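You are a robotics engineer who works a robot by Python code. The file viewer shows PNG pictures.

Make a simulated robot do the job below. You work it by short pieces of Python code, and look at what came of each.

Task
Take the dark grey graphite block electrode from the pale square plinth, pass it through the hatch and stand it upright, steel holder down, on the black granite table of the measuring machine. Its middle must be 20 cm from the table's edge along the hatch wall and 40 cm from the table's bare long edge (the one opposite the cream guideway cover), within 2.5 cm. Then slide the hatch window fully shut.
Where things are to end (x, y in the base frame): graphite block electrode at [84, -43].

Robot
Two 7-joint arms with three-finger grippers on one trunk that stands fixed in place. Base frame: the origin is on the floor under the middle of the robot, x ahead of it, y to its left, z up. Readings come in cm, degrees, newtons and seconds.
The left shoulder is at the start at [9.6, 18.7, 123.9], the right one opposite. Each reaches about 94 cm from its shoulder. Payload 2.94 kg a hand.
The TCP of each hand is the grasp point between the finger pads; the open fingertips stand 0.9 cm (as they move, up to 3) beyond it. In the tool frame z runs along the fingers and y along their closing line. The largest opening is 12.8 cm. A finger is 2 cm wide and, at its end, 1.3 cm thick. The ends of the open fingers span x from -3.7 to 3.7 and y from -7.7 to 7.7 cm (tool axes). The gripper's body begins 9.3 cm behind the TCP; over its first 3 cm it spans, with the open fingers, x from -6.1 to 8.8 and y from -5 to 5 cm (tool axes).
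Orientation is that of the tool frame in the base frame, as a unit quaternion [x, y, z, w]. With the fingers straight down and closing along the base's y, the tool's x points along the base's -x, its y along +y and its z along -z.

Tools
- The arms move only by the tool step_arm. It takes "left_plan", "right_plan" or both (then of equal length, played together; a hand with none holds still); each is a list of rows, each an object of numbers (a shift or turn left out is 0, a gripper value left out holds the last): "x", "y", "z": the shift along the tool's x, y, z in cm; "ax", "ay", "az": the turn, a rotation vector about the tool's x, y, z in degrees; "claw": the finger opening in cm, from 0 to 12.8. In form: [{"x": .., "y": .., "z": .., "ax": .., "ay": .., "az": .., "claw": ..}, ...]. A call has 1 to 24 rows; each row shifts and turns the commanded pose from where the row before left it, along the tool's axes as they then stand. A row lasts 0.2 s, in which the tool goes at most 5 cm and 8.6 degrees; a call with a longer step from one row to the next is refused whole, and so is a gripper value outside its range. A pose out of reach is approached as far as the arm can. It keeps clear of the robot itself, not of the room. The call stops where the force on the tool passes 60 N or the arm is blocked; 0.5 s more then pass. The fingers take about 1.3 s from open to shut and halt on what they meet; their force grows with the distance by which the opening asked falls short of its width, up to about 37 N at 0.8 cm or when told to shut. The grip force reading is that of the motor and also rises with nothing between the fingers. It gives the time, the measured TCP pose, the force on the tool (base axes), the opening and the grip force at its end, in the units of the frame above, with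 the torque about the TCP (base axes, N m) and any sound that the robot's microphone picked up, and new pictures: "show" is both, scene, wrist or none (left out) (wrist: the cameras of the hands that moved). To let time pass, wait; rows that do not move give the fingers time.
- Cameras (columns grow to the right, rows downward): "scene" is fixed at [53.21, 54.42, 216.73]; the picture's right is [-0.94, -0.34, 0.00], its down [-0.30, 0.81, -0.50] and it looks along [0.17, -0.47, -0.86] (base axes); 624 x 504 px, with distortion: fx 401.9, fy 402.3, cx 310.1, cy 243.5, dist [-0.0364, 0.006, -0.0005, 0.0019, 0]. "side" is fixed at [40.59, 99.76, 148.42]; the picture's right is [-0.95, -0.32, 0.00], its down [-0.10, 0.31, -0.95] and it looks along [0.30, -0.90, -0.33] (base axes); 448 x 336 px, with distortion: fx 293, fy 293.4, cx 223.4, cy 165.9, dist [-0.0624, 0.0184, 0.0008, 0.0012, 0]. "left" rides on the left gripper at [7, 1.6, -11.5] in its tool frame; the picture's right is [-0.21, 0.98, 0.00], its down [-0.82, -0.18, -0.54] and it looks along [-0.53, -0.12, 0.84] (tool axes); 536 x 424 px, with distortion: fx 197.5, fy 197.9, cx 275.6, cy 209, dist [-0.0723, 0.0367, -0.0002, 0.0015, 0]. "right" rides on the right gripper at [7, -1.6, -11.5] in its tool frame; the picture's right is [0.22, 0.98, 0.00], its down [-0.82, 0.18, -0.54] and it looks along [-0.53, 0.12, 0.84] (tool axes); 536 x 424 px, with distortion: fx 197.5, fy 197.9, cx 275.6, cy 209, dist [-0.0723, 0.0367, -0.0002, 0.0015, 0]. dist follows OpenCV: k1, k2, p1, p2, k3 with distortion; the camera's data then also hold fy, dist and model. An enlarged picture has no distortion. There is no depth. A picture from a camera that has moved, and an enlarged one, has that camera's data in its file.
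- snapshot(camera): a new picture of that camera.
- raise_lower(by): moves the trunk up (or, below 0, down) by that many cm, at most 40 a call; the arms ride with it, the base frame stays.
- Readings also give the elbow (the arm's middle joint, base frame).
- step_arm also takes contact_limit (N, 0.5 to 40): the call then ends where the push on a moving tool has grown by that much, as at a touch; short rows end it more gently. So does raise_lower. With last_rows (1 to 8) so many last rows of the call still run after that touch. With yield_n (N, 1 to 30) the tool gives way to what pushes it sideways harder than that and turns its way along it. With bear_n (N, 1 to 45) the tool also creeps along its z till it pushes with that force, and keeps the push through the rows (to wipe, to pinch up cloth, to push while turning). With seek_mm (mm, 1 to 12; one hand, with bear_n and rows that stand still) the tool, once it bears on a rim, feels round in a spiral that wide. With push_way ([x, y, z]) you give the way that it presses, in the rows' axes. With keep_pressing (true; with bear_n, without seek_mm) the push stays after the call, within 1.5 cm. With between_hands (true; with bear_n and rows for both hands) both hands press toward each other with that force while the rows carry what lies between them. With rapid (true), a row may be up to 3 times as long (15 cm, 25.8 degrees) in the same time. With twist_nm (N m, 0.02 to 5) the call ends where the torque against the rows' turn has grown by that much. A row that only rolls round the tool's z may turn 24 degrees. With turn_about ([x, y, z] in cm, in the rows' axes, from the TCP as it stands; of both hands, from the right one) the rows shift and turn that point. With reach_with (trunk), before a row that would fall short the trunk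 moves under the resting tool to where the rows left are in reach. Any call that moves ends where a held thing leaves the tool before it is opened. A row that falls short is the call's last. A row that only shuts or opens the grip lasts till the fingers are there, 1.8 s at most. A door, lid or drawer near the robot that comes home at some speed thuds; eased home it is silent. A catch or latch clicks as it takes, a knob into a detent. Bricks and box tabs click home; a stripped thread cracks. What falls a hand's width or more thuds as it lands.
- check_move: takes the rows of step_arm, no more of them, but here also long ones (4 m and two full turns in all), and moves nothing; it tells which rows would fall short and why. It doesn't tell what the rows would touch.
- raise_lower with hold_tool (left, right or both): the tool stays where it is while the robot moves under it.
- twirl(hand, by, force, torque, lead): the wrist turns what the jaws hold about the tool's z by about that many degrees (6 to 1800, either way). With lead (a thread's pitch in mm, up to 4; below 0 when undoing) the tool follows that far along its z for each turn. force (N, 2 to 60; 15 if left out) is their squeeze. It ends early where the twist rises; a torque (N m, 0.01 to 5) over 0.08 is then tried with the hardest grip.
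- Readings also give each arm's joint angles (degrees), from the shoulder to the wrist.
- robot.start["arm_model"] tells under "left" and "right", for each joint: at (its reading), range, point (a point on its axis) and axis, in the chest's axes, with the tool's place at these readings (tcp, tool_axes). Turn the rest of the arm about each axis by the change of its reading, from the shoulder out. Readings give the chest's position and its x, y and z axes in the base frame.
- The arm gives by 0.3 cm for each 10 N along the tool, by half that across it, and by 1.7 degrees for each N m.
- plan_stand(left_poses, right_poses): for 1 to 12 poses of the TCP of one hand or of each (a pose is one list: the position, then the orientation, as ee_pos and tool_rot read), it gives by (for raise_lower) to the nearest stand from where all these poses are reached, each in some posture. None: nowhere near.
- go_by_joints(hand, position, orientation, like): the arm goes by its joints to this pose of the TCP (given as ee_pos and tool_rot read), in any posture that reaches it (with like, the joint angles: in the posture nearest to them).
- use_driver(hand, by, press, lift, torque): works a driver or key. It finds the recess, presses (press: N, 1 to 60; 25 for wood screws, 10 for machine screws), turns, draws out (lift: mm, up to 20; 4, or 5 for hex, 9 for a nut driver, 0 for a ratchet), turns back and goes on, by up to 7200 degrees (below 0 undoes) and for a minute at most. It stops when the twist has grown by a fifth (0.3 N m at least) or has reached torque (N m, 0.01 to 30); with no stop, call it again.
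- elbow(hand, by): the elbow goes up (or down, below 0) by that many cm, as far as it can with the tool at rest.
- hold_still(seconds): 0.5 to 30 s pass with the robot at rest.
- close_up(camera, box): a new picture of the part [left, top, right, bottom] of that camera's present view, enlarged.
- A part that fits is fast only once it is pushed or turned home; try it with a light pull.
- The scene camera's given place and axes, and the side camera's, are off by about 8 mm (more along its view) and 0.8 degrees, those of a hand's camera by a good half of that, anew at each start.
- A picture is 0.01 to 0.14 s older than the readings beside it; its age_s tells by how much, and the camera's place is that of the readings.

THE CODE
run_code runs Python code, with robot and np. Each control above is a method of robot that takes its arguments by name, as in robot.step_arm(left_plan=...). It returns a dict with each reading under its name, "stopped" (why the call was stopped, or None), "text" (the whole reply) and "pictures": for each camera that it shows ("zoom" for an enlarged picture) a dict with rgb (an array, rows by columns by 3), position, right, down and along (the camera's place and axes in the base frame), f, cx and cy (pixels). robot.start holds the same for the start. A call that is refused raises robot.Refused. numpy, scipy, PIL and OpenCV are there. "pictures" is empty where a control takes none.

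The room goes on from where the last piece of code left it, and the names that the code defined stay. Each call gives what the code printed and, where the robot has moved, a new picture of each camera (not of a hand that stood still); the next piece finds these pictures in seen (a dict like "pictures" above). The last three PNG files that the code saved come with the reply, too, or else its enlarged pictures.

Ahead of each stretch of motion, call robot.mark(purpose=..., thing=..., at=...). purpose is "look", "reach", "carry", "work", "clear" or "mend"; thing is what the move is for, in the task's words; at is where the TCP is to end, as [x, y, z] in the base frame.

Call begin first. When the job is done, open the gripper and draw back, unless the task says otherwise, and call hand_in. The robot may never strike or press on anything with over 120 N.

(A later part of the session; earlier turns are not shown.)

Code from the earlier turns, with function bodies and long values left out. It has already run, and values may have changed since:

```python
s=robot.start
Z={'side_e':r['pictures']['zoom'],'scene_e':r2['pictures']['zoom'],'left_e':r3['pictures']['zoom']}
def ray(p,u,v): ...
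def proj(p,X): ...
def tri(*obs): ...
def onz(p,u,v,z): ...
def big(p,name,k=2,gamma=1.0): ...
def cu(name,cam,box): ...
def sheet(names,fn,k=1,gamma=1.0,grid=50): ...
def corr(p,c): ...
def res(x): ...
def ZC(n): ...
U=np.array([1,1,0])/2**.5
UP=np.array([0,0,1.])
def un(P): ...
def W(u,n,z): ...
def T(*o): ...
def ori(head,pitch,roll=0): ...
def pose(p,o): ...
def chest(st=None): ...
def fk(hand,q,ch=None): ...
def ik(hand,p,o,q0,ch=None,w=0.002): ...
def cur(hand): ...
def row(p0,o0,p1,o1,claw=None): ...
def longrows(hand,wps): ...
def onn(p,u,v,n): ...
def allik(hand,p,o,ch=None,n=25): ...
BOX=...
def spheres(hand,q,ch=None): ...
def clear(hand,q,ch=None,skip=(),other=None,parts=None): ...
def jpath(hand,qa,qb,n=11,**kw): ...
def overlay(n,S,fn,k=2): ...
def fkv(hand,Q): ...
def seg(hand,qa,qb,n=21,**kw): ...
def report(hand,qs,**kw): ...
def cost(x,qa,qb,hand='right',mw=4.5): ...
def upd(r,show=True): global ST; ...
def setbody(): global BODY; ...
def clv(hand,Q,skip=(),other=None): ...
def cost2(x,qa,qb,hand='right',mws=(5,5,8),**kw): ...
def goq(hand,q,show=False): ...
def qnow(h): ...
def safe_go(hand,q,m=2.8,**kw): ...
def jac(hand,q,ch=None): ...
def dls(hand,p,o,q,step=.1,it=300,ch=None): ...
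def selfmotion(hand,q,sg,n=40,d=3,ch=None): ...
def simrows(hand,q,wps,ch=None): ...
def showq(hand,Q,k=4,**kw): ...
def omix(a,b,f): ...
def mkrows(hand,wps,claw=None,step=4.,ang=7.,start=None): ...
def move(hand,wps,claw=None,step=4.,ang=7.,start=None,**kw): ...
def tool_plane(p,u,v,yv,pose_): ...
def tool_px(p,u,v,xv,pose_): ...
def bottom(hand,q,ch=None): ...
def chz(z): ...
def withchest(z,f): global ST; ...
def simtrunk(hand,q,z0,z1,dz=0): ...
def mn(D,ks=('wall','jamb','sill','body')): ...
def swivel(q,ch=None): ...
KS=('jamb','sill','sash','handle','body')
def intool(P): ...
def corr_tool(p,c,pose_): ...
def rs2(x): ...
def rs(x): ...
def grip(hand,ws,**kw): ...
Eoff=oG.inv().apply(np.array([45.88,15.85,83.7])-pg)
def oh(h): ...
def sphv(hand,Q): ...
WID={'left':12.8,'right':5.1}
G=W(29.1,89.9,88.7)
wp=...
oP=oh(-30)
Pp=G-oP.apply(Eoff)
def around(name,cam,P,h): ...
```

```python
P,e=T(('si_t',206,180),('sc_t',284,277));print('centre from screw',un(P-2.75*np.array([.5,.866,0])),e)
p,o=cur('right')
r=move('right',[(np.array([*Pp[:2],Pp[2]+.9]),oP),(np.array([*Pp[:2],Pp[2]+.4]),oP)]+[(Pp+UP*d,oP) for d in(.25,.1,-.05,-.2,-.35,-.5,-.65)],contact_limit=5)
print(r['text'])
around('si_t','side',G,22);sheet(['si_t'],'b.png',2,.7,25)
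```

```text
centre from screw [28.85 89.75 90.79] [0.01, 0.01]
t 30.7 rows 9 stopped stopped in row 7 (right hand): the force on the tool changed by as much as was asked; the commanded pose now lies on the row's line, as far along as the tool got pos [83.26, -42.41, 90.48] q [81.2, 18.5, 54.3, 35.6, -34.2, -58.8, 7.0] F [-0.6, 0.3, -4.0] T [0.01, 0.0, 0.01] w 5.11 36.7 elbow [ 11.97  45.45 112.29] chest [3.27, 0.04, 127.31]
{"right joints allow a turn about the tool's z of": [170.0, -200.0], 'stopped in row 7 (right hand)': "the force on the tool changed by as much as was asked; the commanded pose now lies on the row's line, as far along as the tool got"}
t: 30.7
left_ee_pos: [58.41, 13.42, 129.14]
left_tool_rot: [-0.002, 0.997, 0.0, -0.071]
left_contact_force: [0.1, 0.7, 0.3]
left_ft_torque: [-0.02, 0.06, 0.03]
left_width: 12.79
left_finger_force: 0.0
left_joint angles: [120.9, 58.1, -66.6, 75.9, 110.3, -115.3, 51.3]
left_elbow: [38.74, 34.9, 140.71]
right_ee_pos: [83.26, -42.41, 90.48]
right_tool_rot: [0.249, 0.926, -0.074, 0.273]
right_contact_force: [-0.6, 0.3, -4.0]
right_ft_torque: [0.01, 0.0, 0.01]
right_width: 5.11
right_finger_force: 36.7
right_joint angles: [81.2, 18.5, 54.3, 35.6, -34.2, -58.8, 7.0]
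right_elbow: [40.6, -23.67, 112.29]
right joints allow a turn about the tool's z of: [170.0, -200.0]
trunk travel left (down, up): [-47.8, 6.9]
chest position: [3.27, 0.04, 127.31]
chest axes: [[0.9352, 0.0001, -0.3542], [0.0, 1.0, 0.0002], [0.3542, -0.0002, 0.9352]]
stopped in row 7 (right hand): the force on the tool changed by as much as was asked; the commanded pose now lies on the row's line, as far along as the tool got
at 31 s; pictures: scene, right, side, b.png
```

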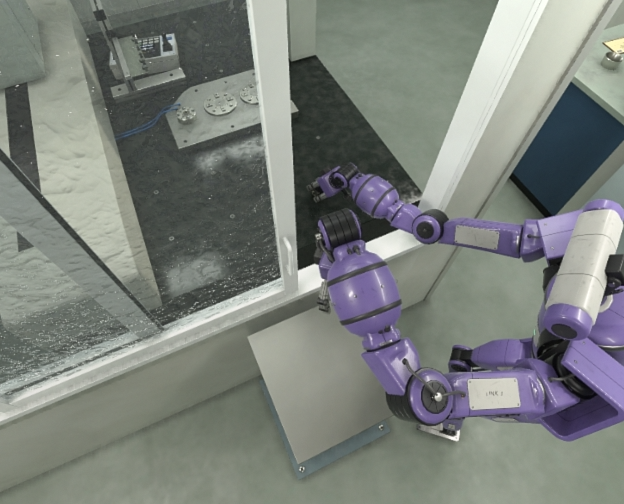

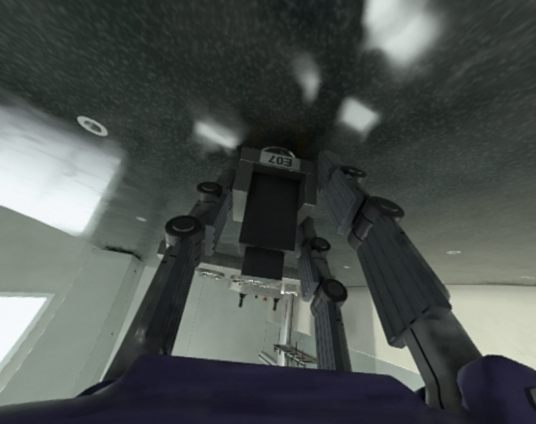

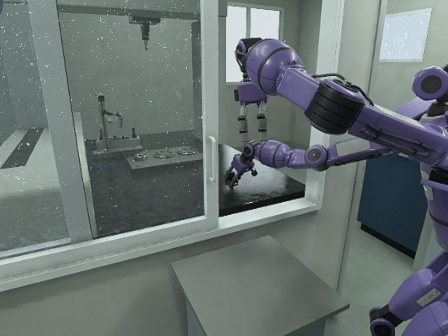

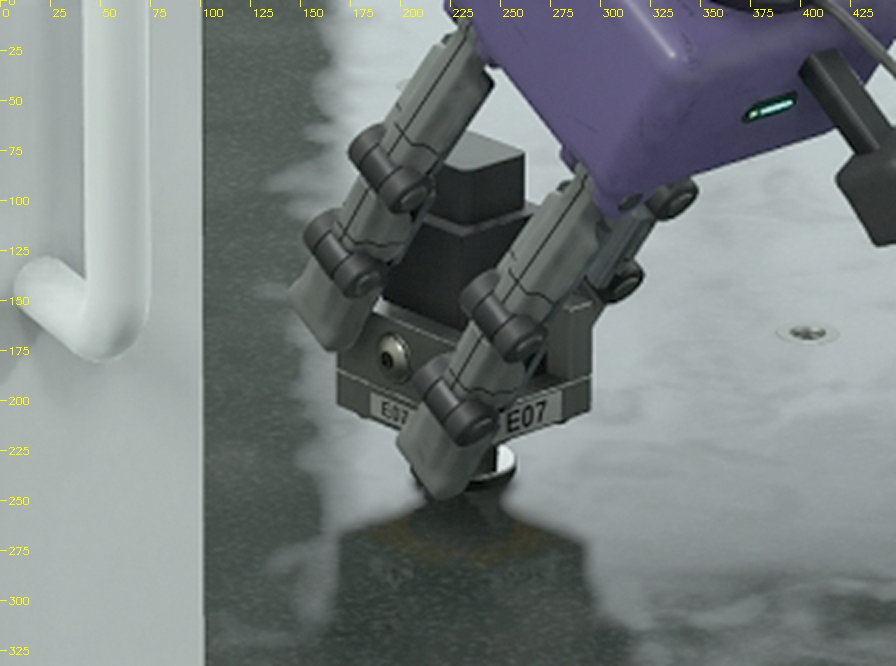

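```python
p,o=cur('right');zp=o.apply([0,0,1])
wp=[(p-zp*3,o),(p-zp*9.5,o)]
print(mn(clv('right',simrows('right',qnow('right'),wp))[0],KS))
robot.mark(purpose='clear',thing='graphite block electrode',at=[float(v) for v in wp[-1][0].round(1)])
r=upd(robot.step_arm(right_plan=[row(p,o,p-UP*.06,o),{'claw':5.8},{'claw':8.5}]),False);print(r['right_width'],r['right_contact_force'],r['stopped'],{k:r[k] for k in r if k not in s})
if r['right_width']>8:
    WID['right']=8.5
    r=move('right',wp,step=3.5)
around('si_t','side',G,22);around('sc_t','scene',G,40);sheet(['si_t'],'b.png',2,.7,25);sheet(['sc_t'],'c.png',2,.7,25)
```

```text
{'jamb': 5.0, 'sill': 16.8, 'sash': 26.0, 'handle': 29.9, 'body': 16.1}
8.46 [-0.4, 0.9, -0.5] None {'left_mean force': [-0.18, 0.03, 0.03], 'right_mean force': [0.1, 0.1, -0.1], "right joints allow a turn about the tool's z of": [170.0, -200.0]}
t 33.3 rows 3 stopped None pos [78.83, -39.76, 98.39] q [78.3, 8.0, 52.6, 66.0, -33.0, -77.7, -1.6] F [0.3, -0.3, -0.2] T [-0.02, 0.04, 0.0] w 8.46 0.1 elbow [ 15.14  40.13 108.79] chest [3.27, 0.03, 127.31]
{"right joints allow a turn about the tool's z of": [120.0, -220.0]}
at 33 s; pictures: scene, right, side, b.png, c.png
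```

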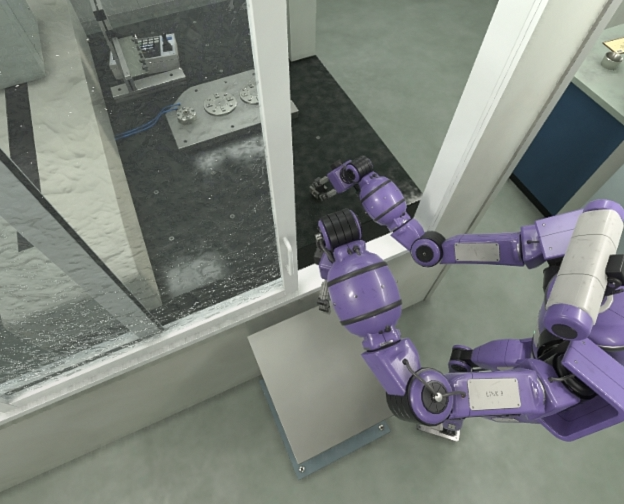

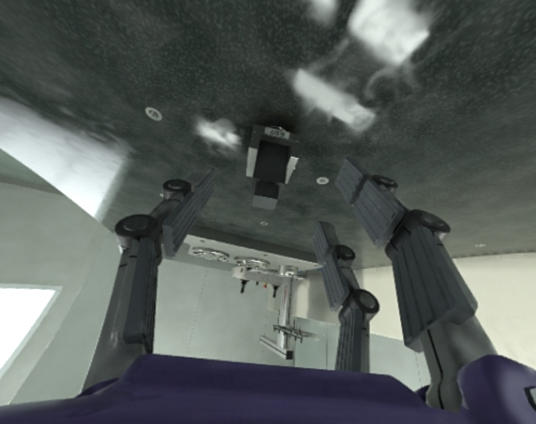

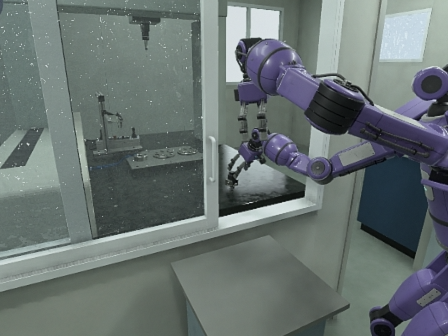

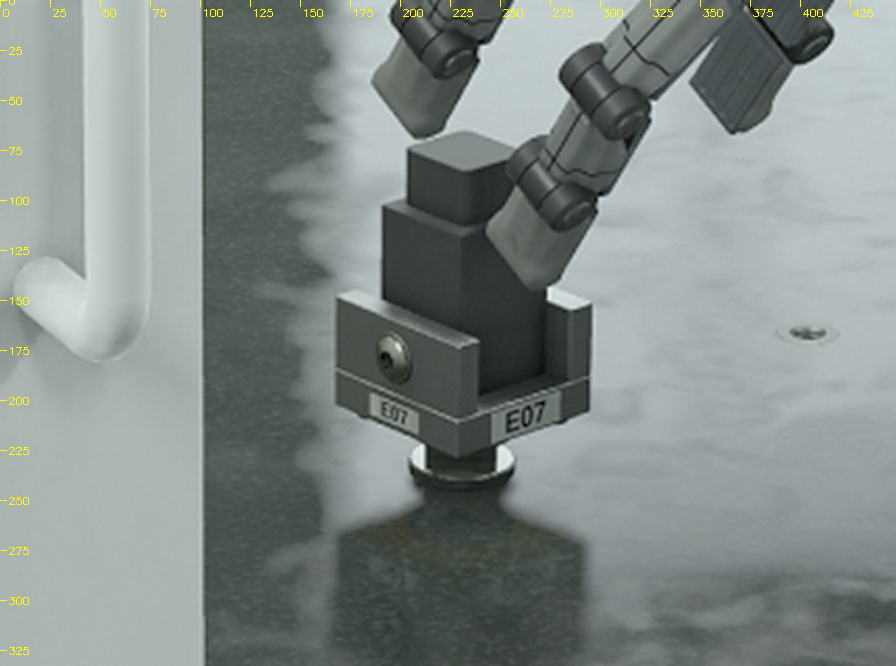

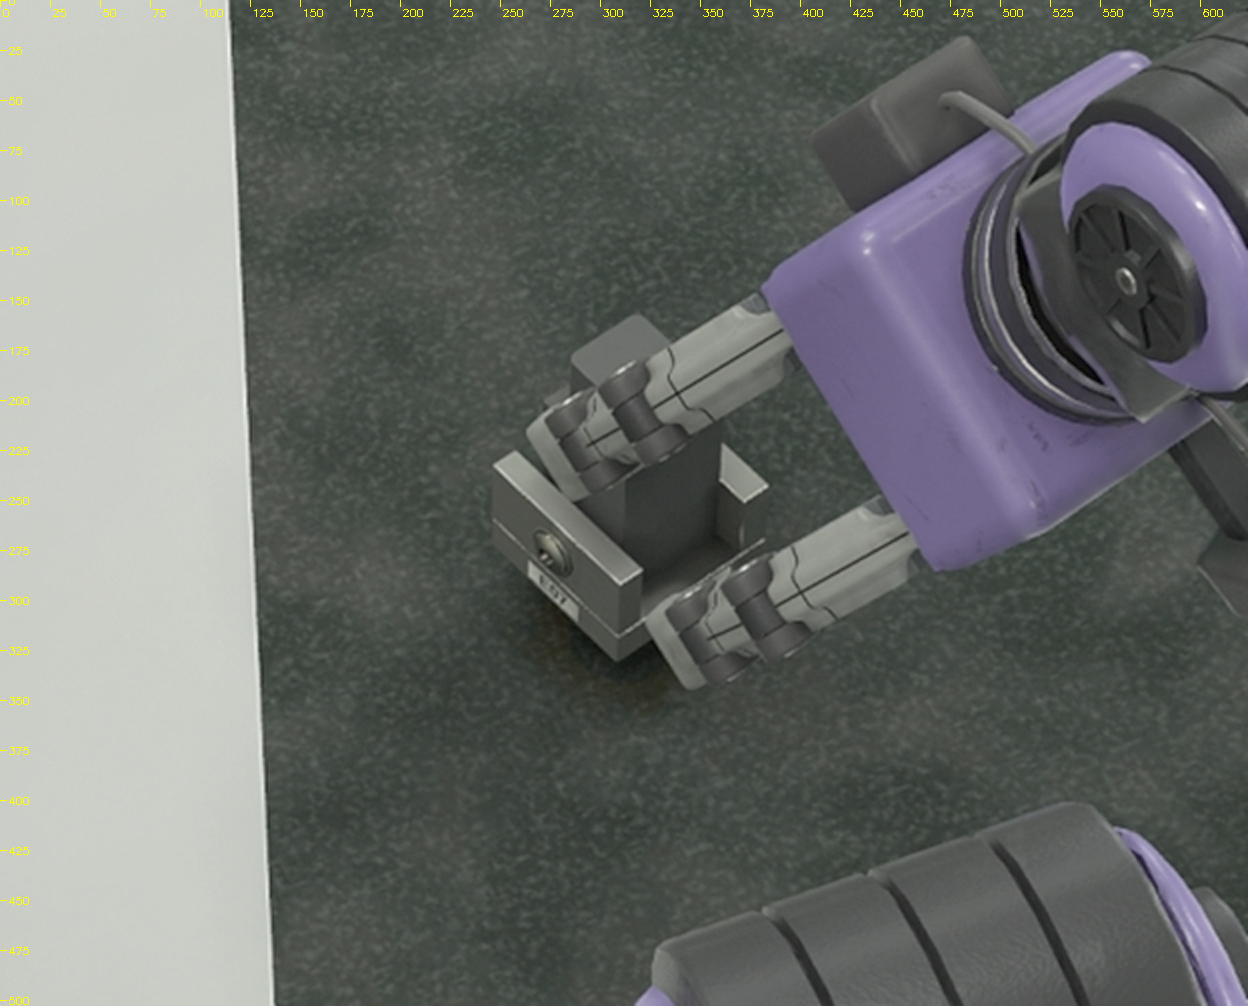

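```python
a=T(('si_t',168,149),('sc_t',246,232));b=T(('si_t',296,151),('sc_t',384,243));c=(a[0]+b[0])/2;print(a,b,c,un(c))
cu('sc_h2','scene',[250,225,340,305]);cu('si_h2','side',[180,128,250,190]);cu('le_h2','left',[205,195,315,320])
sheet(['sc_h2'],'a.png',2,1,25);sheet(['si_h2'],'b.png',2,1,25);sheet(['le_h2'],'c.png',2,1,25)
BOX['elec']=([25.5,86.3,85],[32.7,93.5,94.8])
qr=qnow('right')
for wp in ([(W(32,62,98),oh(-25)),(W(27,42,94),ori(-15,45)),(W(20,36,72),ori(-5,50))],[(W(30,62,98),oh(-15)),(W(27,43,94),ori(10,40)),(W(22,40,74),ori(20,45))]):
    print();showq('right',simrows('right',qr,wp));print(robot.check_move(right_plan=longrows('right',wp))['text'])
```

```text
(array([ 87.58, -42.12,  90.09]), [0.05, 0.05]) (array([ 80.64, -43.8 ,  90.22]), [0.04, 0.04]) [ 84.11  -42.96   90.155] [29.1  89.85 90.16]

[ 78.   8.  53.  66. -33. -78.  -2.] [ 79. -40.  98.] elb [ 15.  40. 109.] {'elec': 1.8}
[ 74.  -2.  50.  82. -35. -83.  -4.] [ 75. -34.  98.] elb [ 17.  34. 105.] {'table': 8.9, 'elec': 6.4}
[ 70. -12.  46.  94. -38. -87.  -5.] [ 71. -27.  98.] elb [ 18.  28. 103.] {}
[ 66. -22.  41. 103. -42. -88.  -5.] [ 66. -21.  98.] elb [ 18.  21. 102.] {'sill': 7.8, 'body': 7.8}
[ 47. -23.  21. 117. -36. -91.  -1.] [ 60. -17.  97.] elb [12. 16. 97.] {'sill': 6.3, 'body': 3.9}
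[ 29. -23.   2. 127. -35. -87.   4.] [ 54. -14.  95.] elb [ 5. 11. 94.] {'sill': 6.5, 'body': 0.4}
[ 12. -22. -11. 132. -35. -79.   8.] [ 48. -11.  92.] elb [-2.  5. 93.] {'sill': 7.0, 'plinth': 8.1, 'body': -4.0}
[  2. -17. -12. 129. -29. -69.  10.] [ 45. -11.  85.] elb [-8.  4. 93.] {'sill': 7.2, 'plinth': 4.2, 'body': -9.0}
[ -5. -12. -13. 122. -24. -58.  12.] [ 42. -11.  78.] elb [-13.   3.  93.] {'plinth': 4.1, 'body': -10.5}
[ -8.  -9. -12. 116. -21. -50.  13.] [ 40. -11.  72.] elb [-16.   3.  94.] {'plinth': 5.9, 'body': -9.5}
every row is in reach

[ 78.   8.  53.  66. -33. -78.  -2.] [ 79. -40.  98.] elb [ 15.  40. 109.] {'elec': 1.8}
[ 73.  -3.  50.  85. -32. -85.  -9.] [ 74. -34.  98.] elb [ 17.  34. 105.] {'table': 8.9, 'elec': 6.8}
[ 68. -13.  46.  99. -32. -90. -14.] [ 69. -27.  98.] elb [ 17.  27. 102.] {'sill': 8.5}
[ 61. -22.  41. 113. -31. -92. -21.] [ 63. -21.  98.] elb [ 17.  20. 100.] {'sill': 7.4, 'body': 6.7}
[ 39. -23.  23. 126. -18. -90. -21.] [ 57. -17.  96.] elb [ 9. 14. 95.] {'sill': 6.4, 'body': 2.6}
[ 19. -23.   8. 136.  -7. -82. -24.] [ 51. -12.  94.] elb [ 1.  8. 93.] {'sill': 6.2, 'body': -1.5}
[  8. -21.   5. 133.   2. -72. -29.] [ 48. -12.  89.] elb [-5.  5. 93.] {'sill': 3.6, 'plinth': 6.1, 'body': -6.0}
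[  2. -16.   6. 125.  10. -63. -33.] [ 46. -12.  81.] elb [-9.  5. 92.] {'sill': 4.4, 'plinth': 3.2, 'body': -8.7}
[ -1. -12.   6. 116.  18. -55. -38.] [ 44. -13.  74.] elb [-13.   5.  92.] {'sill': 5.5, 'plinth': 4.8, 'body': -8.8}
every row is in reach
at 33 s; pictures: scene, side, a.png, b.png, c.png
```

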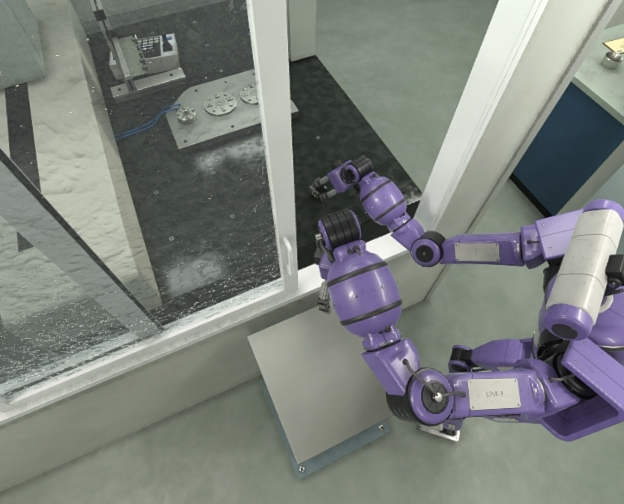

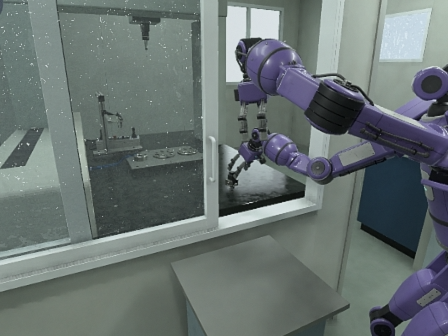

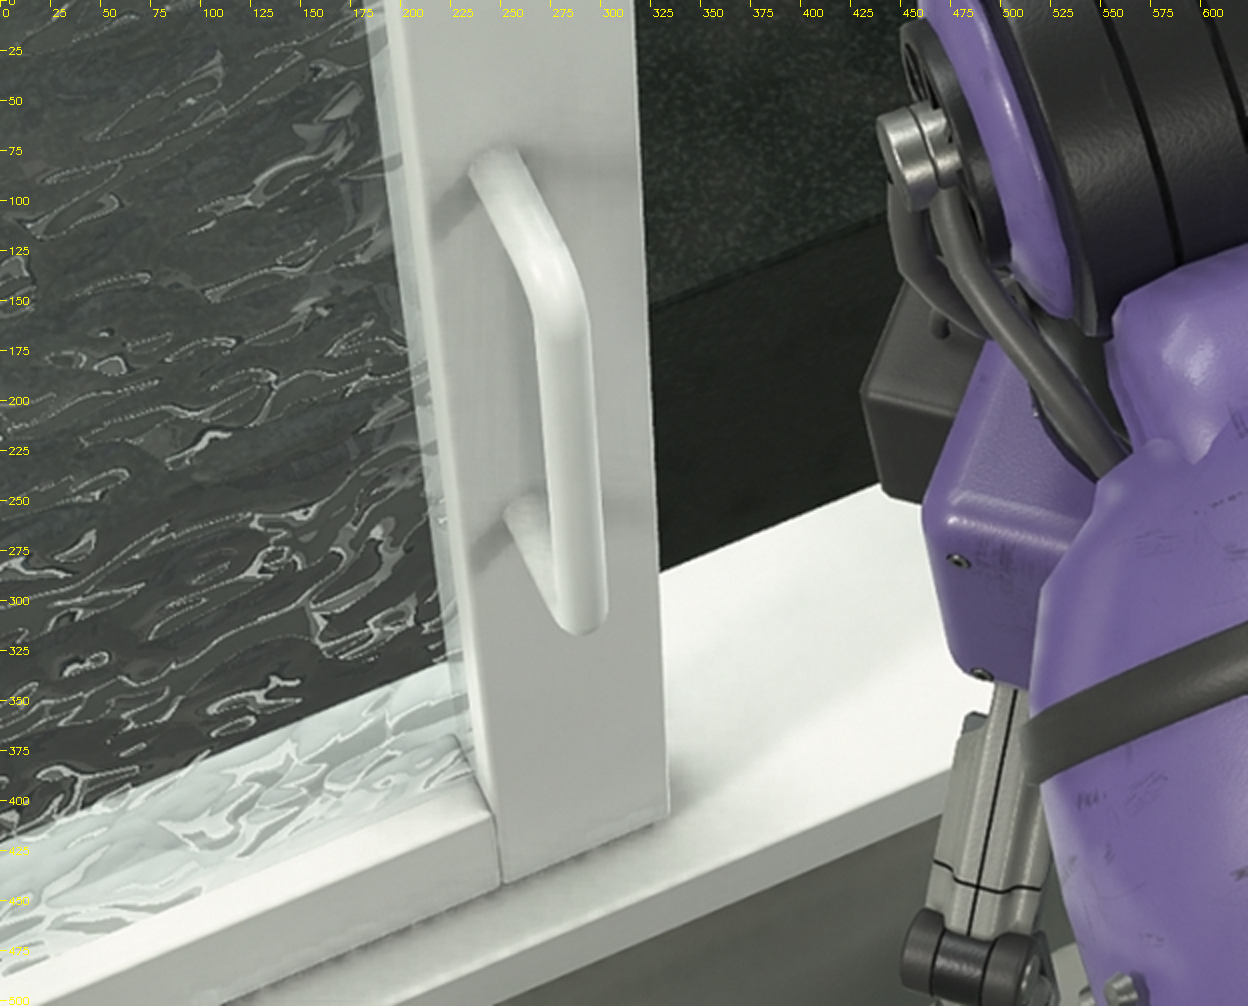

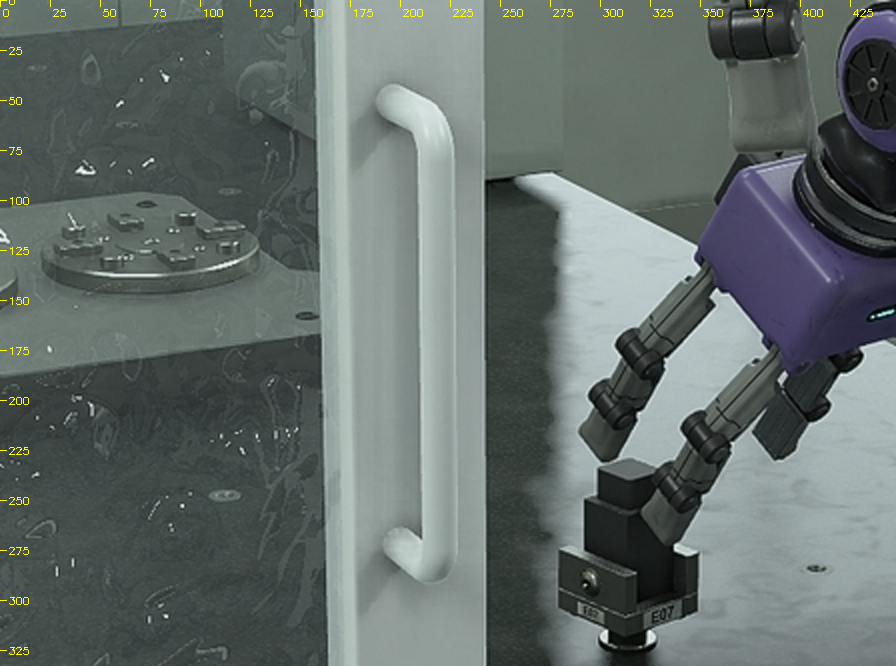

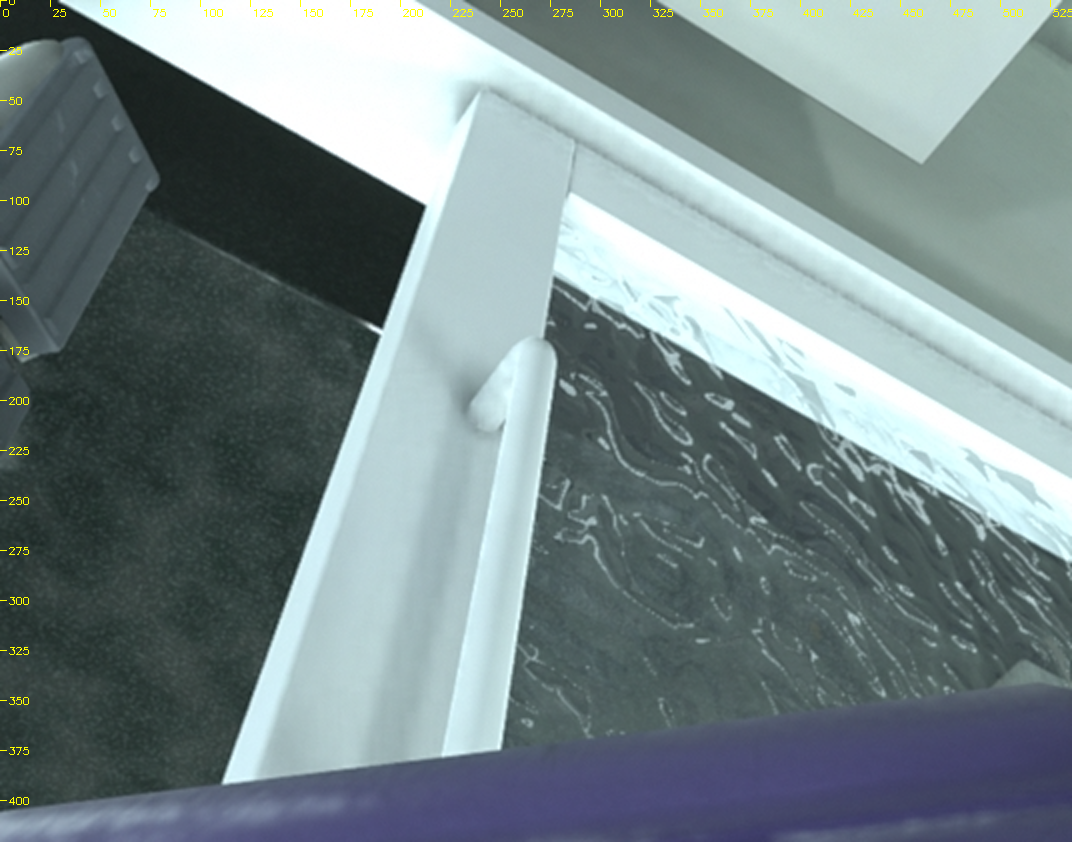

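```python
def onu(p,u,v,uu):
    o,d=ray(p,u,v);return o+d*(uu-o@U)/(d@U)
obs=[('sc_h2',282.5,180),('sc_h2',288.5,280),('si_h2',217.5,85),('si_h2',219.5,260),('le_h',274,200),('le_h',266.5,300),('le_h2',264,205),('le_h2',239,355)]
A=[];b=[]
for n,u,v in obs:
    o,d=ray(ZC(n),u,v);nn=np.array([-d[1],d[0]]);nn/=np.linalg.norm(nn);A.append(nn);b.append(nn@o[:2])
hb=np.linalg.lstsq(np.array(A),np.array(b),rcond=None)[0];print(hb,un([*hb,116]),(np.array(A)@hb-b).round(2))
print('dia',18/Z['si_h2']['f']*((np.array([*hb,116])-Z['si_h2']['position'])@Z['si_h2']['along']))
ql=qnow('left');WID['left']=6
qrest=np.array([22,3,-25,105,-20,-50,0.])
print(fk('right',qrest)[0],un(fk('right',qrest)[0]),fk('right',qrest)[2].round(),{k:v.round(1) for k,v in clv('right',qrest)[0].items()})
HB=np.array([*hb,116.])
def hp_(u,o):return HB+U*(u-HB@U)-o.apply([0,0,1.2])
for pit,h0,h1 in((0,-55,-55),(10,-60,-60),(10,-68,-68)):
    o0,o1=ori(h0,pit),ori(h1,pit)
    wp=[(hp_(57.6,o0)-o0.apply([0,0,8]),o0),(hp_(57.6,o0),o0),(hp_(6,o1),o1)]
    print(pit,h0,h1);showq('left',simrows('left',ql,wp),7,other=qrest,skip=('handle',))
```

```text
[76.1019085   5.47617857] [ 57.68  49.94 116.  ] [ 0.03 -0.03 -0.    0.01  0.07 -0.05  0.01 -0.02]
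dia 1.2125350034418279
[57.12671333  2.47795455 82.93502022] [42.15 38.64 82.94] [[  5. -13. 127.]
 [  6. -20. 126.]
 [  6. -20. 116.]
 [  9. -19.  90.]
 [ 19. -13.  90.]
 [ 37.  -2.  95.]
 [ 42.  -1.  93.]] {'wall': array([23.]), 'jamb': array([22.]), 'sill': array([6.7]), 'sash': array([14.5]), 'plinth': array([-3.1]), 'table': array([24.9]), 'handle': array([26.2]), 'elec': array([42.2]), 'arm': array([28.1]), 'body': array([6.2])}
0 -55 -55
[ 121.   58.  -67.   76.  110. -115.   51.] [ 58.  13. 129.] elb [ 52.   3. 141.] {}
[111.  70. -60.  95. 101. -90.  43.] [ 61.  13. 126.] elb [ 54.  -5. 137.] {}
[ 95.  80. -54. 108.  93. -59.  31.] [ 65.  13. 123.] elb [ 55. -13. 133.] {}
[ 76.  82. -50. 108.  95. -25.   6.] [ 68.  13. 119.] elb [ 55. -17. 128.] {}
[ 50.  55. -17.  93. 124. -31. -61.] [ 71.  13. 116.] elb [ 51. -13. 109.] {'sash': 8.9}
[ 60.  51. -30.  93. 116. -21. -52.] [ 73.   4. 116.] elb [ 51.  -7. 110.] {'sash': 1.0}
[ 89.  65. -80. 114. 129.  22. -47.] [ 63.  -6. 116.] elb [ 56.  -5. 125.] {}
[ 99.  53. -91. 127. 149.  45. -66.] [ 53. -16. 116.] elb [ 54.   4. 127.] {}
[102.  32. -92. 130. 158.  67. -77.] [ 43. -26. 116.] elb [ 47.  15. 124.] {'wall': 5.0, 'jamb': 4.4}
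[103.  22. -92. 128. 160.  75. -80.] [ 39. -30. 116.] elb [ 43.  19. 123.] {'wall': 1.6, 'jamb': 0.6}
10 -60 -60
[ 121.   58.  -67.   76.  110. -115.   51.] [ 58.  13. 129.] elb [ 52.   3. 141.] {}
[111.  69. -60.  92. 102. -91.  38.] [ 62.  13. 126.] elb [ 54.  -4. 137.] {}
[ 95.  78. -53. 102.  98. -62.  21.] [ 65.  13. 123.] elb [ 55. -11. 133.] {}
[ 75.  77. -43. 100. 110. -36. -15.] [ 69.  13. 120.] elb [ 55. -15. 126.] {}
[ 64.  59. -29.  86. 124. -37. -54.] [ 73.  11. 117.] elb [ 54. -10. 115.] {'sash': 4.9}
[ 70.  59. -43.  97. 111. -22. -37.] [ 70.   1. 116.] elb [ 54.  -7. 117.] {'sash': 0.7}
[ 68.  53. -44. 117.  51. -25.  21.] [ 60.  -9. 116.] elb [ 53.  -5. 113.] {}
[ 63.  33. -43. 128.  26. -48.  32.] [ 50. -19. 116.] elb [ 46.   2. 105.] {}
[ 63.  12. -53. 129.   6. -64.  36.] [ 40. -29. 116.] elb [ 36.  10. 100.] {'wall': 2.3, 'jamb': 1.4, 'arm': 6.3}
[ 63.  10. -55. 129.   3. -65.  37.] [ 39. -30. 116.] elb [ 35.  11. 100.] {'wall': 1.9, 'jamb': 0.9, 'arm': 5.9}
10 -68 -68
[ 121.   58.  -67.   76.  110. -115.   51.] [ 58.  13. 129.] elb [ 52.   3. 141.] {}
[111.  68. -59.  90. 104. -92.  36.] [ 62.  14. 126.] elb [ 54.  -4. 137.] {}
[ 95.  76. -52.  98. 103. -66.  15.] [ 66.  14. 123.] elb [ 55. -11. 132.] {}
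[ 76.  73. -40.  93. 116. -46. -24.] [ 69.  14. 120.] elb [ 55. -13. 125.] {}
[ 67.  56. -26.  76. 130. -52. -65.] [ 73.  12. 117.] elb [ 54.  -7. 115.] {'sash': 5.3}
[ 68.  54. -35.  89. 121. -36. -53.] [ 70.   1. 116.] elb [ 53.  -5. 114.] {'sash': 0.6}
[ 81.  61. -61. 111.  87. -10.  -7.] [ 60.  -9. 116.] elb [ 55.  -5. 121.] {}
[ 67.  39. -45. 124.  40. -36.  25.] [ 50. -19. 116.] elb [ 49.   1. 108.] {}
[ 65.  18. -51. 128.  18. -55.  32.] [ 41. -29. 116.] elb [ 39.   9. 102.] {'wall': 2.8, 'jamb': 1.9, 'arm': 7.3}
[ 65.  15. -53. 128.  15. -57.  33.] [ 39. -30. 116.] elb [ 38.  10. 102.] {'wall': 2.5, 'jamb': 1.5, 'arm': 6.6}
at 33 s; pictures: none, as the robot has not moved
```

```python
def hp_(u,o,z=116):return np.array([*hb,z])+U*(u-HB@U)-o.apply([0,0,1.45])
qrest,e=ik('right',W(19,37,70),ori(5,45),[5,10,-15,100,0,-40,-10]);print(qrest.round(),e,{k:v.round(1) for k,v in clv('right',qrest)[0].items()})
for pit in(5,10):
  for h0 in(-55,-62,-69):
    for z in(116,118):
      o0=ori(h0,pit);wp=[(hp_(57.68,o0,z)-o0.apply([0,0,7]),o0),(hp_(57.68,o0,z),o0),(hp_(6,o0,z),o0)]
      Q=simrows('left',ql,wp);D=clv('left',Q,other=qrest)[0]
      print(pit,h0,z,'minj6',np.abs(Q[:,5]).min().round(),'maxdq',np.abs(np.diff(Q,axis=0)).max().round(),Q[-1].round(),mn(D,('arm','body')))
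wpr=[(W(33,72,98),oh(-25))];qx=simrows('right',qr,wpr)[-1];print(qx.round(),swivel(qx))
report('right',[qx,qrest])
for P,o in((W(30,42,95),ori(5,42)),(W(28,40,93),ori(10,35))):
    qy,e=ik('right',P,o,[22,5,-20,125,0,-85,0]);print(swivel(qy));report('right',[qx,qy])
    for q in (selfmotion('right',qy,-1,20,5)[::-1]+selfmotion('right',qy,1,20,5))[::4]:print('    ',swivel(q),mn(seg('right',qx,q)[0],KS))
    showq('right',simrows('right',qy,[(W(19,37,74),ori(5,45))]),3)
```

```text
[ -8.  -0. -11. 113.  -8. -39.   5.] 0.00019177444763401224 {'wall': array([15.6]), 'jamb': array([16.3]), 'sill': array([8.9]), 'sash': array([36.8]), 'plinth': array([7.1]), 'table': array([27.1]), 'handle': array([48.5]), 'elec': array([47.1]), 'arm': array([28.2]), 'body': array([-4.7])}
5 -55 116 minj6 3.0 maxdq 19.0 [108.  23. -92. 130. 164.  76. -78.] {'arm': 8.5, 'body': 8.8}
5 -55 118 minj6 6.0 maxdq 24.0 [116.  23. -94. 131. 164.  77. -72.] {'arm': 7.6, 'body': 8.1}
5 -62 116 minj6 5.0 maxdq 21.0 [ 119.   26. -101.  129.  164.   67.  -64.] {'arm': 11.3, 'body': 11.2}
5 -62 118 minj6 4.0 maxdq 22.0 [ 128.   26. -105.  130.  164.   68.  -56.] {'arm': 10.6, 'body': 9.7}
5 -69 116 minj6 3.0 maxdq 18.0 [ 119.   30. -103.  128.  158.   56.  -60.] {'arm': 14.1, 'body': 12.9}
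5 -69 118 minj6 6.0 maxdq 22.0 [ 124.   31. -104.  129.  160.   56.  -56.] {'arm': 13.5, 'body': 11.2}
10 -55 116 minj6 9.0 maxdq 20.0 [ 62.   6. -56. 129.  -4. -71.  39.] {'arm': 7.7, 'body': 8.5}
10 -55 118 minj6 11.0 maxdq 18.0 [ 67.   8. -57. 130.  -2. -74.  43.] {'arm': 7.1, 'body': 8.1}
10 -62 116 minj6 9.0 maxdq 17.0 [ 63.  11. -54. 129.   6. -63.  36.] {'arm': 10.5, 'body': 10.9}
10 -62 118 minj6 11.0 maxdq 15.0 [ 68.  12. -54. 130.   8. -66.  40.] {'arm': 10.0, 'body': 10.6}
10 -69 116 minj6 11.0 maxdq 17.0 [ 65.  16. -53. 128.  17. -56.  32.] {'arm': 13.4, 'body': 13.5}
10 -69 118 minj6 13.0 maxdq 15.0 [ 70.  17. -53. 129.  18. -57.  36.] {'arm': 12.9, 'body': 13.3}
[ 73.  -8.  47.  85. -36. -84.  -4.] 34
[ -8.  -0. -11. 113.  -8. -39.   5.] [ 39.6 -12.7  70. ] dev 9.1 sink 0.0 len 52 rot 56 tilt 19 {'wall': (9.4, 29), 'jamb': (8.8, 17), 'sill': (-6.6, 25), 'plinth': (4.7, 32), 'table': (-2.0, 18), 'elec': (9.8, 5), 'body': (-4.7, 39)}
-1
[ 21.   2. -14. 134. -11. -87.  11.] [50.9 -8.5 95. ] dev 3.7 sink 0.0 len 33 rot 52 tilt 17 {'jamb': (11.5, 18), 'sill': (6.2, 31), 'plinth': (10.6, 40), 'table': (8.8, 0), 'elec': (10.5, 1), 'body': (5.7, 40)}
     -68 {'jamb': -1.3, 'sill': 8.0, 'sash': 7.3, 'handle': 10.1, 'body': 12.8}
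     -56 {'jamb': 2.3, 'sill': 8.0, 'sash': 10.4, 'handle': 13.1, 'body': 12.8}
     -43 {'jamb': 6.4, 'sill': 8.0, 'sash': 12.9, 'handle': 15.6, 'body': 12.8}
     -29 {'jamb': 8.2, 'sill': 8.0, 'sash': 14.8, 'handle': 17.8, 'body': 12.8}
     -15 {'jamb': 9.7, 'sill': 7.9, 'sash': 16.0, 'handle': 19.8, 'body': 10.5}
     3 {'jamb': 11.9, 'sill': 5.7, 'sash': 16.7, 'handle': 21.7, 'body': 4.2}
     17 {'jamb': 13.4, 'sill': 3.5, 'sash': 16.7, 'handle': 22.0, 'body': -0.2}
[ 21.   2. -14. 134. -11. -87.  11.] [51. -8. 95.] elb [-8. 20. 90.] {'sill': 8.0, 'body': 5.7}
[ 12.   4. -16. 133. -11. -78.  12.] [48. -9. 90.] elb [-13.  17.  90.] {'sill': 5.7, 'plinth': 6.2, 'body': 2.5}
[  5.   6. -17. 131. -11. -69.  14.] [ 46. -10.  85.] elb [-17.  15.  91.] {'sill': 6.2, 'plinth': 4.4, 'body': 0.7}
[ -1.   7. -17. 127. -11. -59.  15.] [ 43. -11.  80.] elb [-21.  13.  92.] {'sill': 7.3, 'plinth': 3.9, 'body': 0.2}
[ -6.   8. -18. 122. -12. -50.  17.] [ 40. -12.  76.] elb [-23.  11.  93.] {'sill': 8.5, 'plinth': 6.3, 'body': 0.5}
[ -7.   9. -18. 120. -12. -47.  17.] [ 40. -13.  74.] elb [-24.  11.  93.] {'sill': 8.9, 'plinth': 7.1, 'body': 0.6}
1
[  9.   4. -15. 137.  -8. -70.   7.] [48.1 -8.5 93. ] dev 4.9 sink 0.0 len 37 rot 61 tilt 23 {'wall': (10.6, 17), 'jamb': (9.8, 18), 'sill': (3.5, 31), 'plinth': (8.6, 38), 'table': (7.9, 14), 'elec': (10.0, 5), 'body': (1.1, 40)}
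     -66 {'jamb': 1.4, 'sill': 7.8, 'sash': 9.8, 'handle': 12.6, 'body': 12.8}
     -54 {'jamb': 4.9, 'sill': 7.8, 'sash': 12.8, 'handle': 15.5, 'body': 12.8}
     -41 {'jamb': 5.9, 'sill': 7.8, 'sash': 15.2, 'handle': 18.2, 'body': 12.8}
     -27 {'jamb': 7.0, 'sill': 7.1, 'sash': 16.7, 'handle': 20.5, 'body': 12.7}
     -14 {'jamb': 8.4, 'sill': 5.8, 'sash': 16.7, 'handle': 22.0, 'body': 8.6}
     4 {'jamb': 10.2, 'sill': 2.9, 'sash': 16.7, 'handle': 22.0, 'body': -0.6}
     18 {'jamb': 11.9, 'sill': 0.6, 'sash': 16.7, 'handle': 22.0, 'body': -6.3}
[  9.   4. -15. 137.  -8. -70.   7.] [48. -8. 93.] elb [-14.  15.  90.] {'sill': 7.8, 'plinth': 8.8, 'body': 1.1}
[  3.   5. -16. 134.  -8. -63.   8.] [ 46. -10.  88.] elb [-18.  13.  91.] {'sill': 6.5, 'plinth': 5.3, 'body': -0.5}
[ -2.   5. -16. 129.  -9. -57.  10.] [ 43. -11.  83.] elb [-20.  11.  92.] {'sill': 7.4, 'plinth': 4.3, 'body': -1.1}
[ -6.   5. -16. 124. -10. -51.  11.] [ 41. -12.  77.] elb [-22.  10.  93.] {'sill': 8.3, 'plinth': 5.5, 'body': -1.3}
[ -8.   5. -15. 120. -10. -47.  12.] [ 40. -13.  74.] elb [-23.   9.  93.] {'sill': 8.9, 'plinth': 7.1, 'body': -1.4}
at 33 s; pictures: none, as the robot has not moved
```

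```python
for P,o,sw in((W(36,38,91),ori(20,25),-15),(W(40,36,90),ori(30,20),-15),(W(34,40,92),ori(15,30),-18)):
    qy,e=ik('right',P,o,[15,5,-25,120,0,-50,0])
    m_=selfmotion('right',qy,-1,30,4)[::-1]+[qy]+selfmotion('right',qy,1,20,4);qy=min(m_,key=lambda q:abs(swivel(q)-sw))
    report('right',[qx,qy]);print(fk('right',qy)[2][[3,5]].round())
    for q in m_[::6]:print('    ',swivel(q),mn(seg('right',qx,q)[0],KS+('plinth',)))
    for pit,h0,z in((13,-62,118),(15,-60,118)):
      o0=ori(h0,pit);wp=[(hp_(57.68,o0,z)-o0.apply([0,0,7]),o0),(hp_(57.68,o0,z),o0),(hp_(6,o0,z),o0)]
      Q=simrows('left',ql,wp);D=clv('left',Q,other=qy)[0]
      print(pit,h0,z,'minj6',np.abs(Q[:,5]).min().round(),'maxdq',np.abs(np.diff(Q,axis=0)).max().round(),Q[-1].round(),mn(D,('arm','body')))
```

```text
[ 17.  16. -26. 125.  -9. -51.  21.] [52.3 -1.4 91. ] dev 4.9 sink 0.0 len 45 rot 81 tilt 36 {'wall': (10.4, 19), 'jamb': (9.5, 20), 'sill': (5.2, 32), 'sash': (10.9, 31), 'plinth': (6.6, 40), 'table': (8.8, 0), 'elec': (8.9, 6), 'body': (10.0, 40)}
[[  6. -28.  91.]
 [ 32.  -9. 101.]]
     -76 {'jamb': -1.8, 'sill': 8.3, 'sash': 1.4, 'handle': 3.7, 'body': 12.8, 'plinth': 6.6}
     -63 {'jamb': 2.2, 'sill': 8.3, 'sash': 4.4, 'handle': 6.8, 'body': 12.8, 'plinth': 6.6}
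     -48 {'jamb': 6.6, 'sill': 7.8, 'sash': 7.1, 'handle': 9.7, 'body': 12.8, 'plinth': 6.6}
     -33 {'jamb': 8.3, 'sill': 6.8, 'sash': 9.3, 'handle': 12.6, 'body': 12.8, 'plinth': 6.6}
     -18 {'jamb': 9.3, 'sill': 5.7, 'sash': 10.8, 'handle': 15.6, 'body': 10.8, 'plinth': 6.6}
     -3 {'jamb': 10.8, 'sill': 3.1, 'sash': 11.7, 'handle': 18.4, 'body': 3.7, 'plinth': 6.6}
     12 {'jamb': 12.2, 'sill': 0.2, 'sash': 12.2, 'handle': 20.8, 'body': -3.1, 'plinth': 5.7}
     27 {'jamb': 13.6, 'sill': -2.0, 'sash': 12.0, 'handle': 21.4, 'body': -6.5, 'plinth': 3.5}
13 -62 118 minj6 16.0 maxdq 12.0 [ 74.  15. -56. 130.  11. -68.  45.] {'arm': 7.2, 'body': 10.6}
15 -60 118 minj6 19.0 maxdq 10.0 [ 78.  15. -57. 130.  11. -72.  50.] {'arm': 8.0, 'body': 10.0}
[ 18.  15. -25. 117.   3. -38.   8.] [53.7  2.8 90. ] dev 5.1 sink 0.0 len 46 rot 87 tilt 38 {'wall': (10.9, 20), 'jamb': (10.0, 20), 'sill': (4.5, 31), 'sash': (7.2, 30), 'plinth': (5.6, 40), 'table': (8.8, 0), 'elec': (8.7, 7), 'body': (9.6, 40)}
[[  7. -27.  91.]
 [ 34.  -8.  98.]]
     -75 {'jamb': -1.1, 'sill': 9.8, 'sash': -0.8, 'handle': 1.2, 'body': 12.8, 'plinth': 5.6}
     -62 {'jamb': 2.7, 'sill': 9.4, 'sash': 1.4, 'handle': 3.7, 'body': 12.8, 'plinth': 5.6}
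     -49 {'jamb': 6.7, 'sill': 8.3, 'sash': 3.4, 'handle': 6.0, 'body': 12.8, 'plinth': 5.6}
     -36 {'jamb': 8.6, 'sill': 7.4, 'sash': 5.2, 'handle': 8.4, 'body': 12.8, 'plinth': 5.6}
     -23 {'jamb': 9.3, 'sill': 6.2, 'sash': 6.6, 'handle': 11.5, 'body': 11.7, 'plinth': 5.6}
     -10 {'jamb': 10.4, 'sill': 3.8, 'sash': 7.6, 'handle': 14.3, 'body': 7.6, 'plinth': 5.6}
     3 {'jamb': 11.8, 'sill': 1.2, 'sash': 8.3, 'handle': 17.2, 'body': 1.4, 'plinth': 5.5}
     18 {'jamb': 13.1, 'sill': -1.1, 'sash': 8.8, 'handle': 19.1, 'body': -3.6, 'plinth': 4.0}
13 -62 118 minj6 16.0 maxdq 12.0 [ 74.  15. -56. 130.  11. -68.  45.] {'arm': 9.4, 'body': 10.6}
15 -60 118 minj6 19.0 maxdq 10.0 [ 78.  15. -57. 130.  11. -72.  50.] {'arm': 8.7, 'body': 10.0}
[ 18.  17. -25. 128.  -8. -62.  24.] [52.3 -4.2 92. ] dev 5.5 sink 0.0 len 43 rot 74 tilt 32 {'wall': (10.0, 19), 'jamb': (9.2, 20), 'sill': (5.9, 33), 'plinth': (7.5, 40), 'table': (8.8, 0), 'elec': (9.3, 6), 'body': (10.7, 36)}
[[  8. -28.  91.]
 [ 32. -10. 104.]]
     -77 {'jamb': -2.5, 'sill': 7.1, 'sash': 2.6, 'handle': 4.9, 'body': 12.8, 'plinth': 7.5}
     -64 {'jamb': 1.4, 'sill': 7.1, 'sash': 5.8, 'handle': 8.4, 'body': 12.8, 'plinth': 7.5}
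     -49 {'jamb': 5.9, 'sill': 7.1, 'sash': 8.8, 'handle': 11.5, 'body': 12.8, 'plinth': 7.5}
     -33 {'jamb': 7.8, 'sill': 6.8, 'sash': 11.1, 'handle': 14.5, 'body': 12.8, 'plinth': 7.5}
     -17 {'jamb': 9.2, 'sill': 5.9, 'sash': 12.7, 'handle': 17.4, 'body': 10.7, 'plinth': 7.5}
     -1 {'jamb': 10.9, 'sill': 3.5, 'sash': 13.7, 'handle': 19.9, 'body': 3.0, 'plinth': 7.5}
     16 {'jamb': 12.6, 'sill': 0.5, 'sash': 13.9, 'handle': 21.7, 'body': -3.6, 'plinth': 6.3}
13 -62 118 minj6 16.0 maxdq 12.0 [ 74.  15. -56. 130.  11. -68.  45.] {'arm': 4.8, 'body': 10.6}
15 -60 118 minj6 19.0 maxdq 10.0 [ 78.  15. -57. 130.  11. -72.  50.] {'arm': 5.1, 'body': 10.0}
at 33 s; pictures: none, as the robot has not moved
```

```python
Pr=W(38,38,91.5)
qy,e=ik('right',Pr,ori(22,20),[15,5,-25,120,0,-50,0])
m_=selfmotion('right',qy,-1,30,3)[::-1]+[qy]+selfmotion('right',qy,1,20,3);qy=min(m_,key=lambda q:abs(swivel(q)+26))
robot.mark(purpose='clear',thing='graphite block electrode',at=[float(v) for v in Pr.round(1)])
p,o=cur('right')
r=move('right',[(p+np.array([-3.2,1.85,.8]),o),(W(33,72,99),oh(-25))],step=4.2)
if r['stopped'] is None:
    safe_go('right',qy,4);print(qnow('right'),swivel(qnow('right')))
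```

```text
t 34.7 rows 4 stopped None pos [74.2, -27.56, 98.96] q [74.1, -8.4, 47.5, 85.7, -36.9, -84.9, -3.9] F [0.5, -0.7, 0.3] T [0.02, 0.0, -0.03] w 8.46 0.2 elbow [ 18.55  30.64 105.55] chest [3.26, 0.02, 127.35]
{"right joints allow a turn about the tool's z of": [120.0, -240.0]}
[ 22.  24. -33. 121. -15. -45.  36.] [53.8 -0.  91.6] dev 8.5 sink 0.0 len 53 rot 89 tilt 44 {'wall': (9.8, 22), 'jamb': (8.9, 23), 'sill': (7.1, 38), 'sash': (8.4, 32), 'plinth': (7.2, 40), 'table': (9.6, 0), 'elec': (9.3, 4)}
t 37.8 stopped None err [ 2.3  3.2 -3.2  0.  -2.8 -1.1  6.4] pos [53.69, 0.01, 91.49] F [0.6, 0.3, -0.7] chest [3.25, 0.07, 127.31] elbow [-15.48  32.28  93.31]
[ 24.3  27.6 -36.4 121.5 -17.9 -46.5  42.6] -31
at 38 s; pictures: scene, right, side
```

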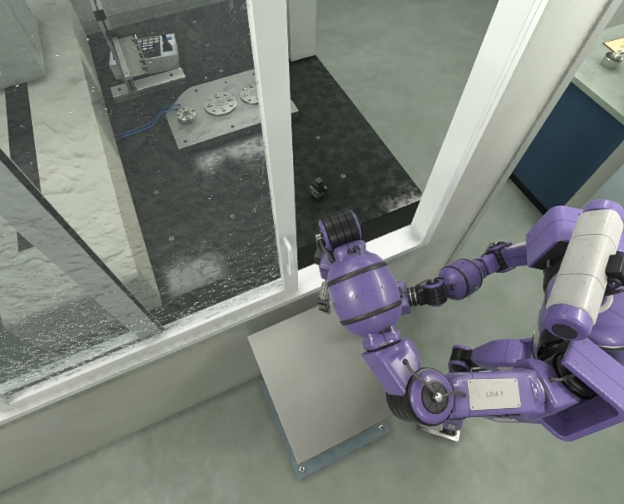

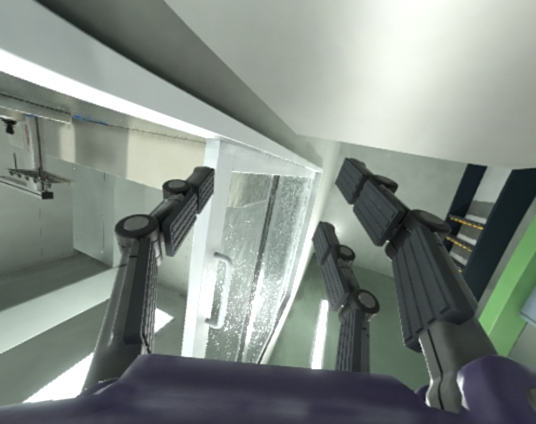

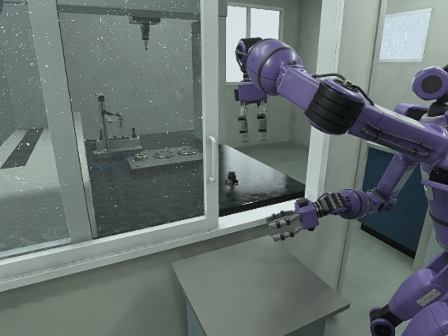

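```python
oH=ori(-60,14);zH=oH.apply([0,0,1]);PH=hp_(57.68,oH,117.3);WID['left']=4.5
wp=[(PH-zH*6.5,oH),(PH,oH),(hp_(5,oH,117.3),oH)]
Q=simrows('left',qnow('left'),wp);showq('left',Q,6,skip=('handle',));print(np.abs(Q[:,5]).min())
ck=robot.check_move(left_plan=longrows('left',wp));print(ck['text'])
if 'every row' in ck['text']:
    robot.mark(purpose='reach',thing='hatch window handle',at=[float(v) for v in PH.round(1)])
    r=move('left',wp[:1],claw=4.5,ang=7.5)
    cu('le_q','left',[170,60,400,330]);around('si_t','side',HB,45);around('sc_t','scene',HB,45)
    sheet(['le_q'],'a.png',2,1,25);sheet(['si_t'],'b.png',2,1,25);sheet(['sc_t'],'c.png',2,1,25)
```

```text
[ 121.   58.  -67.   76.  110. -115.   51.] [ 58.  13. 129.] elb [ 52.   3. 141.] {}
[114.  66. -61.  89. 103. -97.  40.] [ 62.  13. 127.] elb [ 54.  -3. 138.] {}
[102.  74. -55.  98.  99. -74.  26.] [ 65.  13. 125.] elb [ 55.  -8. 134.] {}
[ 88.  77. -49. 100. 101. -51.   5.] [ 68.  13. 122.] elb [ 55. -12. 130.] {}
[ 71.  70. -37.  93. 116. -38. -33.] [ 71.  12. 120.] elb [ 55. -12. 122.] {'sash': 7.4}
[ 72.  57. -36.  82. 117. -38. -47.] [ 75.   7. 118.] elb [ 54.  -5. 117.] {'sash': 0.6}
[ 78.  64. -52. 104.  96. -19. -15.] [ 67.  -2. 118.] elb [ 55.  -7. 121.] {'sash': 4.6}
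[ 73.  54. -46. 119.  50. -31.  27.] [ 59. -10. 118.] elb [ 54.  -4. 116.] {}
[ 71.  38. -46. 128.  30. -50.  38.] [ 51. -18. 118.] elb [ 49.   3. 110.] {'arm': 9.0}
[ 73.  21. -53. 131.  15. -66.  45.] [ 42. -26. 118.] elb [ 42.  11. 107.] {'wall': 5.0, 'jamb': 4.3, 'arm': 8.4}
[ 74.  12. -58. 129.   8. -72.  47.] [ 38. -31. 118.] elb [ 38.  15. 106.] {'wall': 2.0, 'jamb': 1.0, 'arm': 7.1}
16.954684765657827
every row is in reach
t 41.1 rows 14 stopped None pos [72.2, 12.19, 119.38] q [66.9, 64.6, -31.6, 87.8, 123.3, -39.2, -49.6] F [0.3, 0.2, -0.3] T [-0.02, 0.0, 0.01] w 4.49 0.0 elbow [ 54.45 -10.98 118.64] chest [3.24, 0.05, 127.34]
{"left joints allow a turn about the tool's z of": [130.0, -250.0]}
at 41 s; pictures: scene, left, side, a.png, b.png, c.png
```

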